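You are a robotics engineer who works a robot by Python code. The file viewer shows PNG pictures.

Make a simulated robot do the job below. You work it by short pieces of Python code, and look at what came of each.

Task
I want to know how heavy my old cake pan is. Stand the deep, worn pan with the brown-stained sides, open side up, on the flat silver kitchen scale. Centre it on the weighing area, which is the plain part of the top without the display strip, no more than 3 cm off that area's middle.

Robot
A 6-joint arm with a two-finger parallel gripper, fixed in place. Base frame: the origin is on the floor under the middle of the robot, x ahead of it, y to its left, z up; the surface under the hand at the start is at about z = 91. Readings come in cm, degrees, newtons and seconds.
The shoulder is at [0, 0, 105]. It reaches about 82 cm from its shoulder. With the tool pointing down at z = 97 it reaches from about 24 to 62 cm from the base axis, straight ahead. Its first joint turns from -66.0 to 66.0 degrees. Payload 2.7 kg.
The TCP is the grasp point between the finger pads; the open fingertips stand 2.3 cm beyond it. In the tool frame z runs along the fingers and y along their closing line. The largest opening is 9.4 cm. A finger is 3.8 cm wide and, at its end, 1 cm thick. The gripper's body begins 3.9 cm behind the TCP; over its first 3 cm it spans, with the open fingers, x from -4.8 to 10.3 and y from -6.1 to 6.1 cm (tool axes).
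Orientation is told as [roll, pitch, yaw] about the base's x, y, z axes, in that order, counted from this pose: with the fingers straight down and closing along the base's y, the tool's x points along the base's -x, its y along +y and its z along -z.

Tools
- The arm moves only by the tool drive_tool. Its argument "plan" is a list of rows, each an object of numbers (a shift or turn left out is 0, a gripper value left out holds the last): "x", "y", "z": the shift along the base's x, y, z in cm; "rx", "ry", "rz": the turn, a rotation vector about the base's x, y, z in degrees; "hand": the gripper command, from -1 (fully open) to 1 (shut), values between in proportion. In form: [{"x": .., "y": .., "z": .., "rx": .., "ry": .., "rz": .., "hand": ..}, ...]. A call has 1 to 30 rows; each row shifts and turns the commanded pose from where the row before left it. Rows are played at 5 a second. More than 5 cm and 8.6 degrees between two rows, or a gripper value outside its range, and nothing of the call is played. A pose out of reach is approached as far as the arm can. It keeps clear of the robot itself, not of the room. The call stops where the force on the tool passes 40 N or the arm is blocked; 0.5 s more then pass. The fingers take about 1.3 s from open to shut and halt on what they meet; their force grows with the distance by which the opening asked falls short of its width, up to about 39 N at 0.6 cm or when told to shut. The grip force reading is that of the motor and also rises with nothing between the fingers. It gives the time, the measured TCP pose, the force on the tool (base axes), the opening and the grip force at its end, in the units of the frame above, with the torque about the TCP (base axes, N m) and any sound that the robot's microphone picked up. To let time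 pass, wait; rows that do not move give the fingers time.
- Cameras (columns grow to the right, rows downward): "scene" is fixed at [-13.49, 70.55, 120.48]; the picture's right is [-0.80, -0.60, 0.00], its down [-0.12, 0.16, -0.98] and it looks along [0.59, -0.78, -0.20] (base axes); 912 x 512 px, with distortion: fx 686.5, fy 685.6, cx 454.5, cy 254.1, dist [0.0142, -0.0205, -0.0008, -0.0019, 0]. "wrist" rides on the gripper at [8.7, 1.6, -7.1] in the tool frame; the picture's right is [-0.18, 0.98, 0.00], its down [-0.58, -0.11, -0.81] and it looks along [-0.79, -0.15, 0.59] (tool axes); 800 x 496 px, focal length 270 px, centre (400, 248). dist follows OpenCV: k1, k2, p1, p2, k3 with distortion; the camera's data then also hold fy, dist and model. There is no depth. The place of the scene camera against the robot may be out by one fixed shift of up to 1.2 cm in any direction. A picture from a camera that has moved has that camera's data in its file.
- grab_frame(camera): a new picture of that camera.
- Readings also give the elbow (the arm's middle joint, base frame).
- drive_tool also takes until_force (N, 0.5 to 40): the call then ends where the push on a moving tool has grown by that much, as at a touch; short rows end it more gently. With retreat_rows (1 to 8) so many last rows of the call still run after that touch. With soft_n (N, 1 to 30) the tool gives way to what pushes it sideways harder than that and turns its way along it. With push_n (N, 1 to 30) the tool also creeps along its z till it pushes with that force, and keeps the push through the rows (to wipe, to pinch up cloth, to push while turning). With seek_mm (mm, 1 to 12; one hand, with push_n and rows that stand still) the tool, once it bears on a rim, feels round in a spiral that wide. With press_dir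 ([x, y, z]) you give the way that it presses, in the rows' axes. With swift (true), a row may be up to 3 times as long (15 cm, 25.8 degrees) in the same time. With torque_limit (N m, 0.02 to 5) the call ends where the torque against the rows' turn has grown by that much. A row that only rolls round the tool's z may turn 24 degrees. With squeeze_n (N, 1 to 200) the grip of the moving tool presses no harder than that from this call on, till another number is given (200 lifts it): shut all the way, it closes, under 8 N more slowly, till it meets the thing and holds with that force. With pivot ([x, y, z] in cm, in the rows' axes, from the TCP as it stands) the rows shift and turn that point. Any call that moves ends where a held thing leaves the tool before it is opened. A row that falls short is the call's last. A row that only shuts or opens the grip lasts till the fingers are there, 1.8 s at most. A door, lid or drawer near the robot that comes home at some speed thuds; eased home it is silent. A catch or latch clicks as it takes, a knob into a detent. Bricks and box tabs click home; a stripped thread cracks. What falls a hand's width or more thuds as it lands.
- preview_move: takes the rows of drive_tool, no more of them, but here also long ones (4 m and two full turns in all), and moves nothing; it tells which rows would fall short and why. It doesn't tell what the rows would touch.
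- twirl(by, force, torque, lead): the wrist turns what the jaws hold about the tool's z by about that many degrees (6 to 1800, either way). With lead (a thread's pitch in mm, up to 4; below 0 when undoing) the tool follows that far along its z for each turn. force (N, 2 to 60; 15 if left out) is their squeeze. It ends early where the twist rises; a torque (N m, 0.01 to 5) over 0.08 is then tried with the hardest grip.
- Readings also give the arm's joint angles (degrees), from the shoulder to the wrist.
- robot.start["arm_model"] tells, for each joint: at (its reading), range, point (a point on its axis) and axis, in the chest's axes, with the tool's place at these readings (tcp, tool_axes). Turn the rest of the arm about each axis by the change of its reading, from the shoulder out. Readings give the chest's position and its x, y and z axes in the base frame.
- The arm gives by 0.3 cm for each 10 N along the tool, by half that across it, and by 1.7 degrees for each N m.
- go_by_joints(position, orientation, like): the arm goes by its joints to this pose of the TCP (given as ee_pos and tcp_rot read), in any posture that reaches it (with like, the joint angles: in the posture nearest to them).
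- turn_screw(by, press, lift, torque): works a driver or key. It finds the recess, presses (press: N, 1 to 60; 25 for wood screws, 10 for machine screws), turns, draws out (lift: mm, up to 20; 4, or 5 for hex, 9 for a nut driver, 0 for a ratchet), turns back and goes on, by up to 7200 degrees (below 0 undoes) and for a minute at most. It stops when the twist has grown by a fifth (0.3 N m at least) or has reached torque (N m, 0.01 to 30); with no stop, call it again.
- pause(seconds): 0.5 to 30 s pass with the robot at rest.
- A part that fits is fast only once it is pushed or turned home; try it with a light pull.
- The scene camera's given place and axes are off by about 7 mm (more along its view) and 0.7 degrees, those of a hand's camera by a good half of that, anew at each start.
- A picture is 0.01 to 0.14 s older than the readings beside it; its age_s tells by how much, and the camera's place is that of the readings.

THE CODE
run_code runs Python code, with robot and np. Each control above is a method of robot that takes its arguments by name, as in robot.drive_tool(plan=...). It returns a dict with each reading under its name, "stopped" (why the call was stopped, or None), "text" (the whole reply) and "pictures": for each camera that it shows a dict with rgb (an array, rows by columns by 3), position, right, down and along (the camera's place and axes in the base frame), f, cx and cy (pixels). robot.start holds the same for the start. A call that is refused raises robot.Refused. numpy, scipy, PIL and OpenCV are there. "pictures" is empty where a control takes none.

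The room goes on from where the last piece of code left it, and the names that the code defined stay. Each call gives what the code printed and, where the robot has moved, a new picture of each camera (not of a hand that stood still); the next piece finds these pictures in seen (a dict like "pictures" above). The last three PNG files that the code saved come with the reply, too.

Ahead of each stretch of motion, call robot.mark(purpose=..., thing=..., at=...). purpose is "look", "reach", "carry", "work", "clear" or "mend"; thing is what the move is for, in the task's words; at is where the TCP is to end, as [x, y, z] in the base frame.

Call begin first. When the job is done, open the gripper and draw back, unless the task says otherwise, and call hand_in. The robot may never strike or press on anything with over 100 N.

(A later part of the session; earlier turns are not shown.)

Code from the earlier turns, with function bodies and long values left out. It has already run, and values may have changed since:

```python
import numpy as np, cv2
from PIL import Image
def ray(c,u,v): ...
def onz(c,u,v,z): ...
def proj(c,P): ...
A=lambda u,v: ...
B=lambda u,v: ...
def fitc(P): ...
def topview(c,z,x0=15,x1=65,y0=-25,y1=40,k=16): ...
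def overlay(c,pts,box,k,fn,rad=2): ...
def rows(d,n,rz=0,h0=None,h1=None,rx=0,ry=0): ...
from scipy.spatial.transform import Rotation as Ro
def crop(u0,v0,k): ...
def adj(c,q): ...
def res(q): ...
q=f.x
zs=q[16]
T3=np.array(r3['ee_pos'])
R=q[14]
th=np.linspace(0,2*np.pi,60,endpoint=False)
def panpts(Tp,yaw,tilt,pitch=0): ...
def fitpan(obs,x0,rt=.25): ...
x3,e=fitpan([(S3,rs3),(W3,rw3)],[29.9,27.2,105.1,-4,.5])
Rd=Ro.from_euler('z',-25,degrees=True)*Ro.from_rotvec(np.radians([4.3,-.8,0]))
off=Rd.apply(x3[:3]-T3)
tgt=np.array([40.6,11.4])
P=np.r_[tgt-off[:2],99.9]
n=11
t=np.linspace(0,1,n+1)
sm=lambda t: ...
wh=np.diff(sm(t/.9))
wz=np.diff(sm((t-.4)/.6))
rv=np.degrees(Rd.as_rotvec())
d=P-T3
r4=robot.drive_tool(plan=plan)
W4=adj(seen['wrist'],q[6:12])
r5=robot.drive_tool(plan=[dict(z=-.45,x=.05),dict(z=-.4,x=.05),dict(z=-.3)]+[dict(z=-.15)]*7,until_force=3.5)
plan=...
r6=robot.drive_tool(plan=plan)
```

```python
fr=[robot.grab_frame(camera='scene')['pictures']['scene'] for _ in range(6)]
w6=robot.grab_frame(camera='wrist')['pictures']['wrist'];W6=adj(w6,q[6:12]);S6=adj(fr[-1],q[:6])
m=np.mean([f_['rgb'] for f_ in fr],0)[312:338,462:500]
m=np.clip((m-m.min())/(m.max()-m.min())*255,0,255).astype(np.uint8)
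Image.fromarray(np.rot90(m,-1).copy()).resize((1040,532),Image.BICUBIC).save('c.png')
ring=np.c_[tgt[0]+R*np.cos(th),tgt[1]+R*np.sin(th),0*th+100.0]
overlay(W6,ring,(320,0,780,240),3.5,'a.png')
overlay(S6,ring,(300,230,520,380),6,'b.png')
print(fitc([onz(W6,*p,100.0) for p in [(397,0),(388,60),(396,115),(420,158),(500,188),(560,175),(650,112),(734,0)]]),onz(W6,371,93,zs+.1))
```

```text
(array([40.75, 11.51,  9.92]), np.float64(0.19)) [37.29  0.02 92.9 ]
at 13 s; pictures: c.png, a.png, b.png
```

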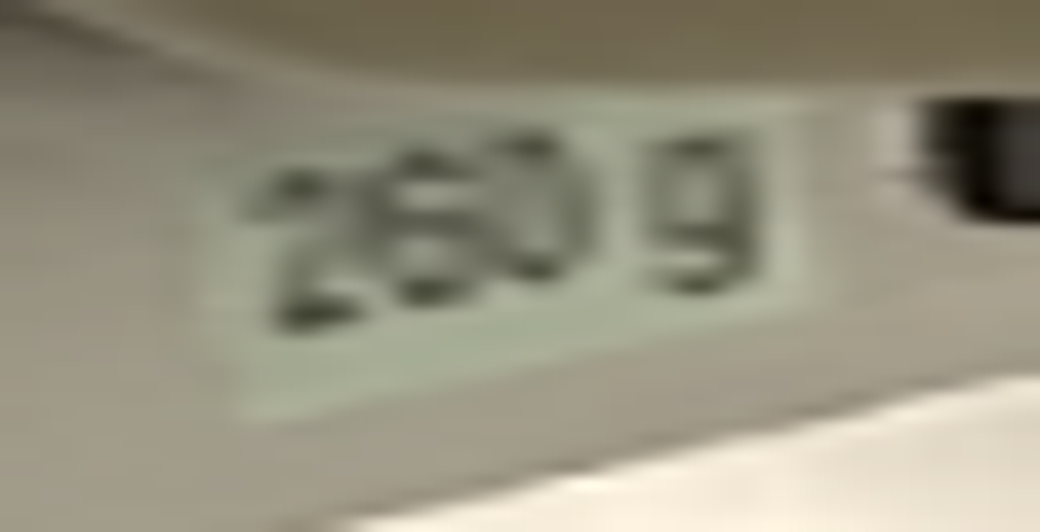

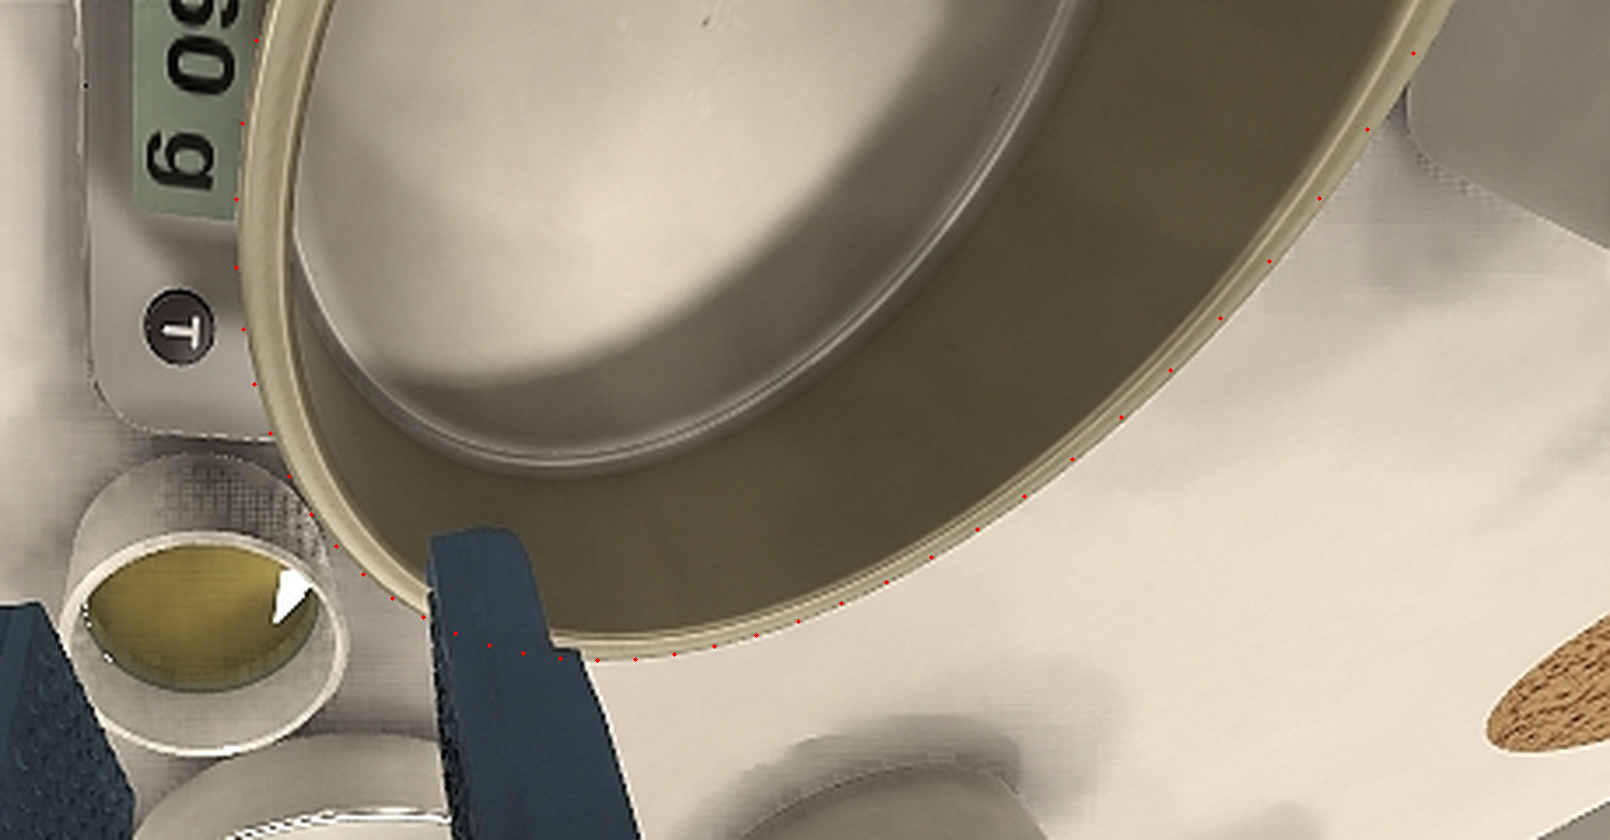

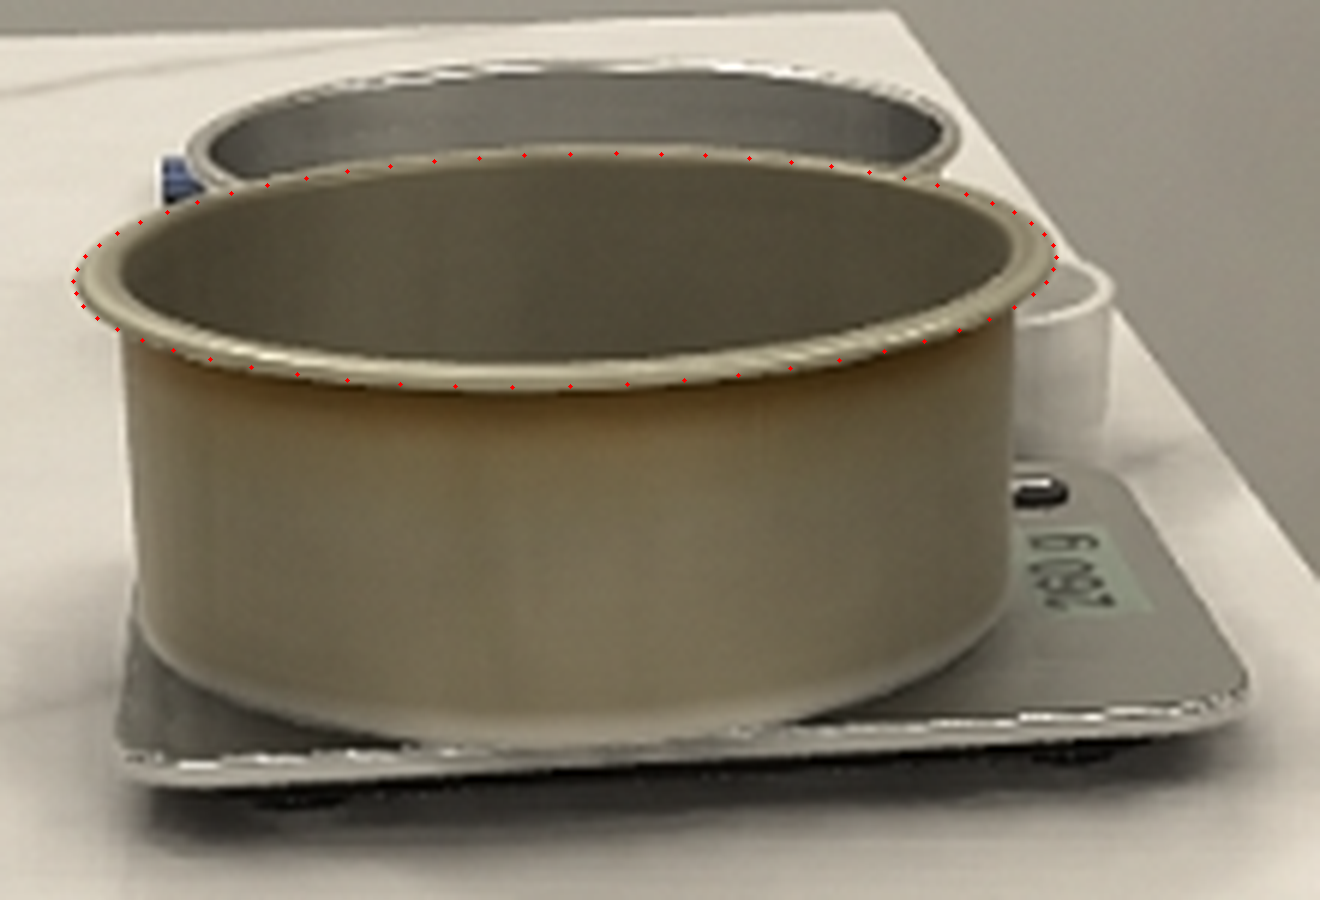

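Request:
hand_in()

```text
Handed in.
```

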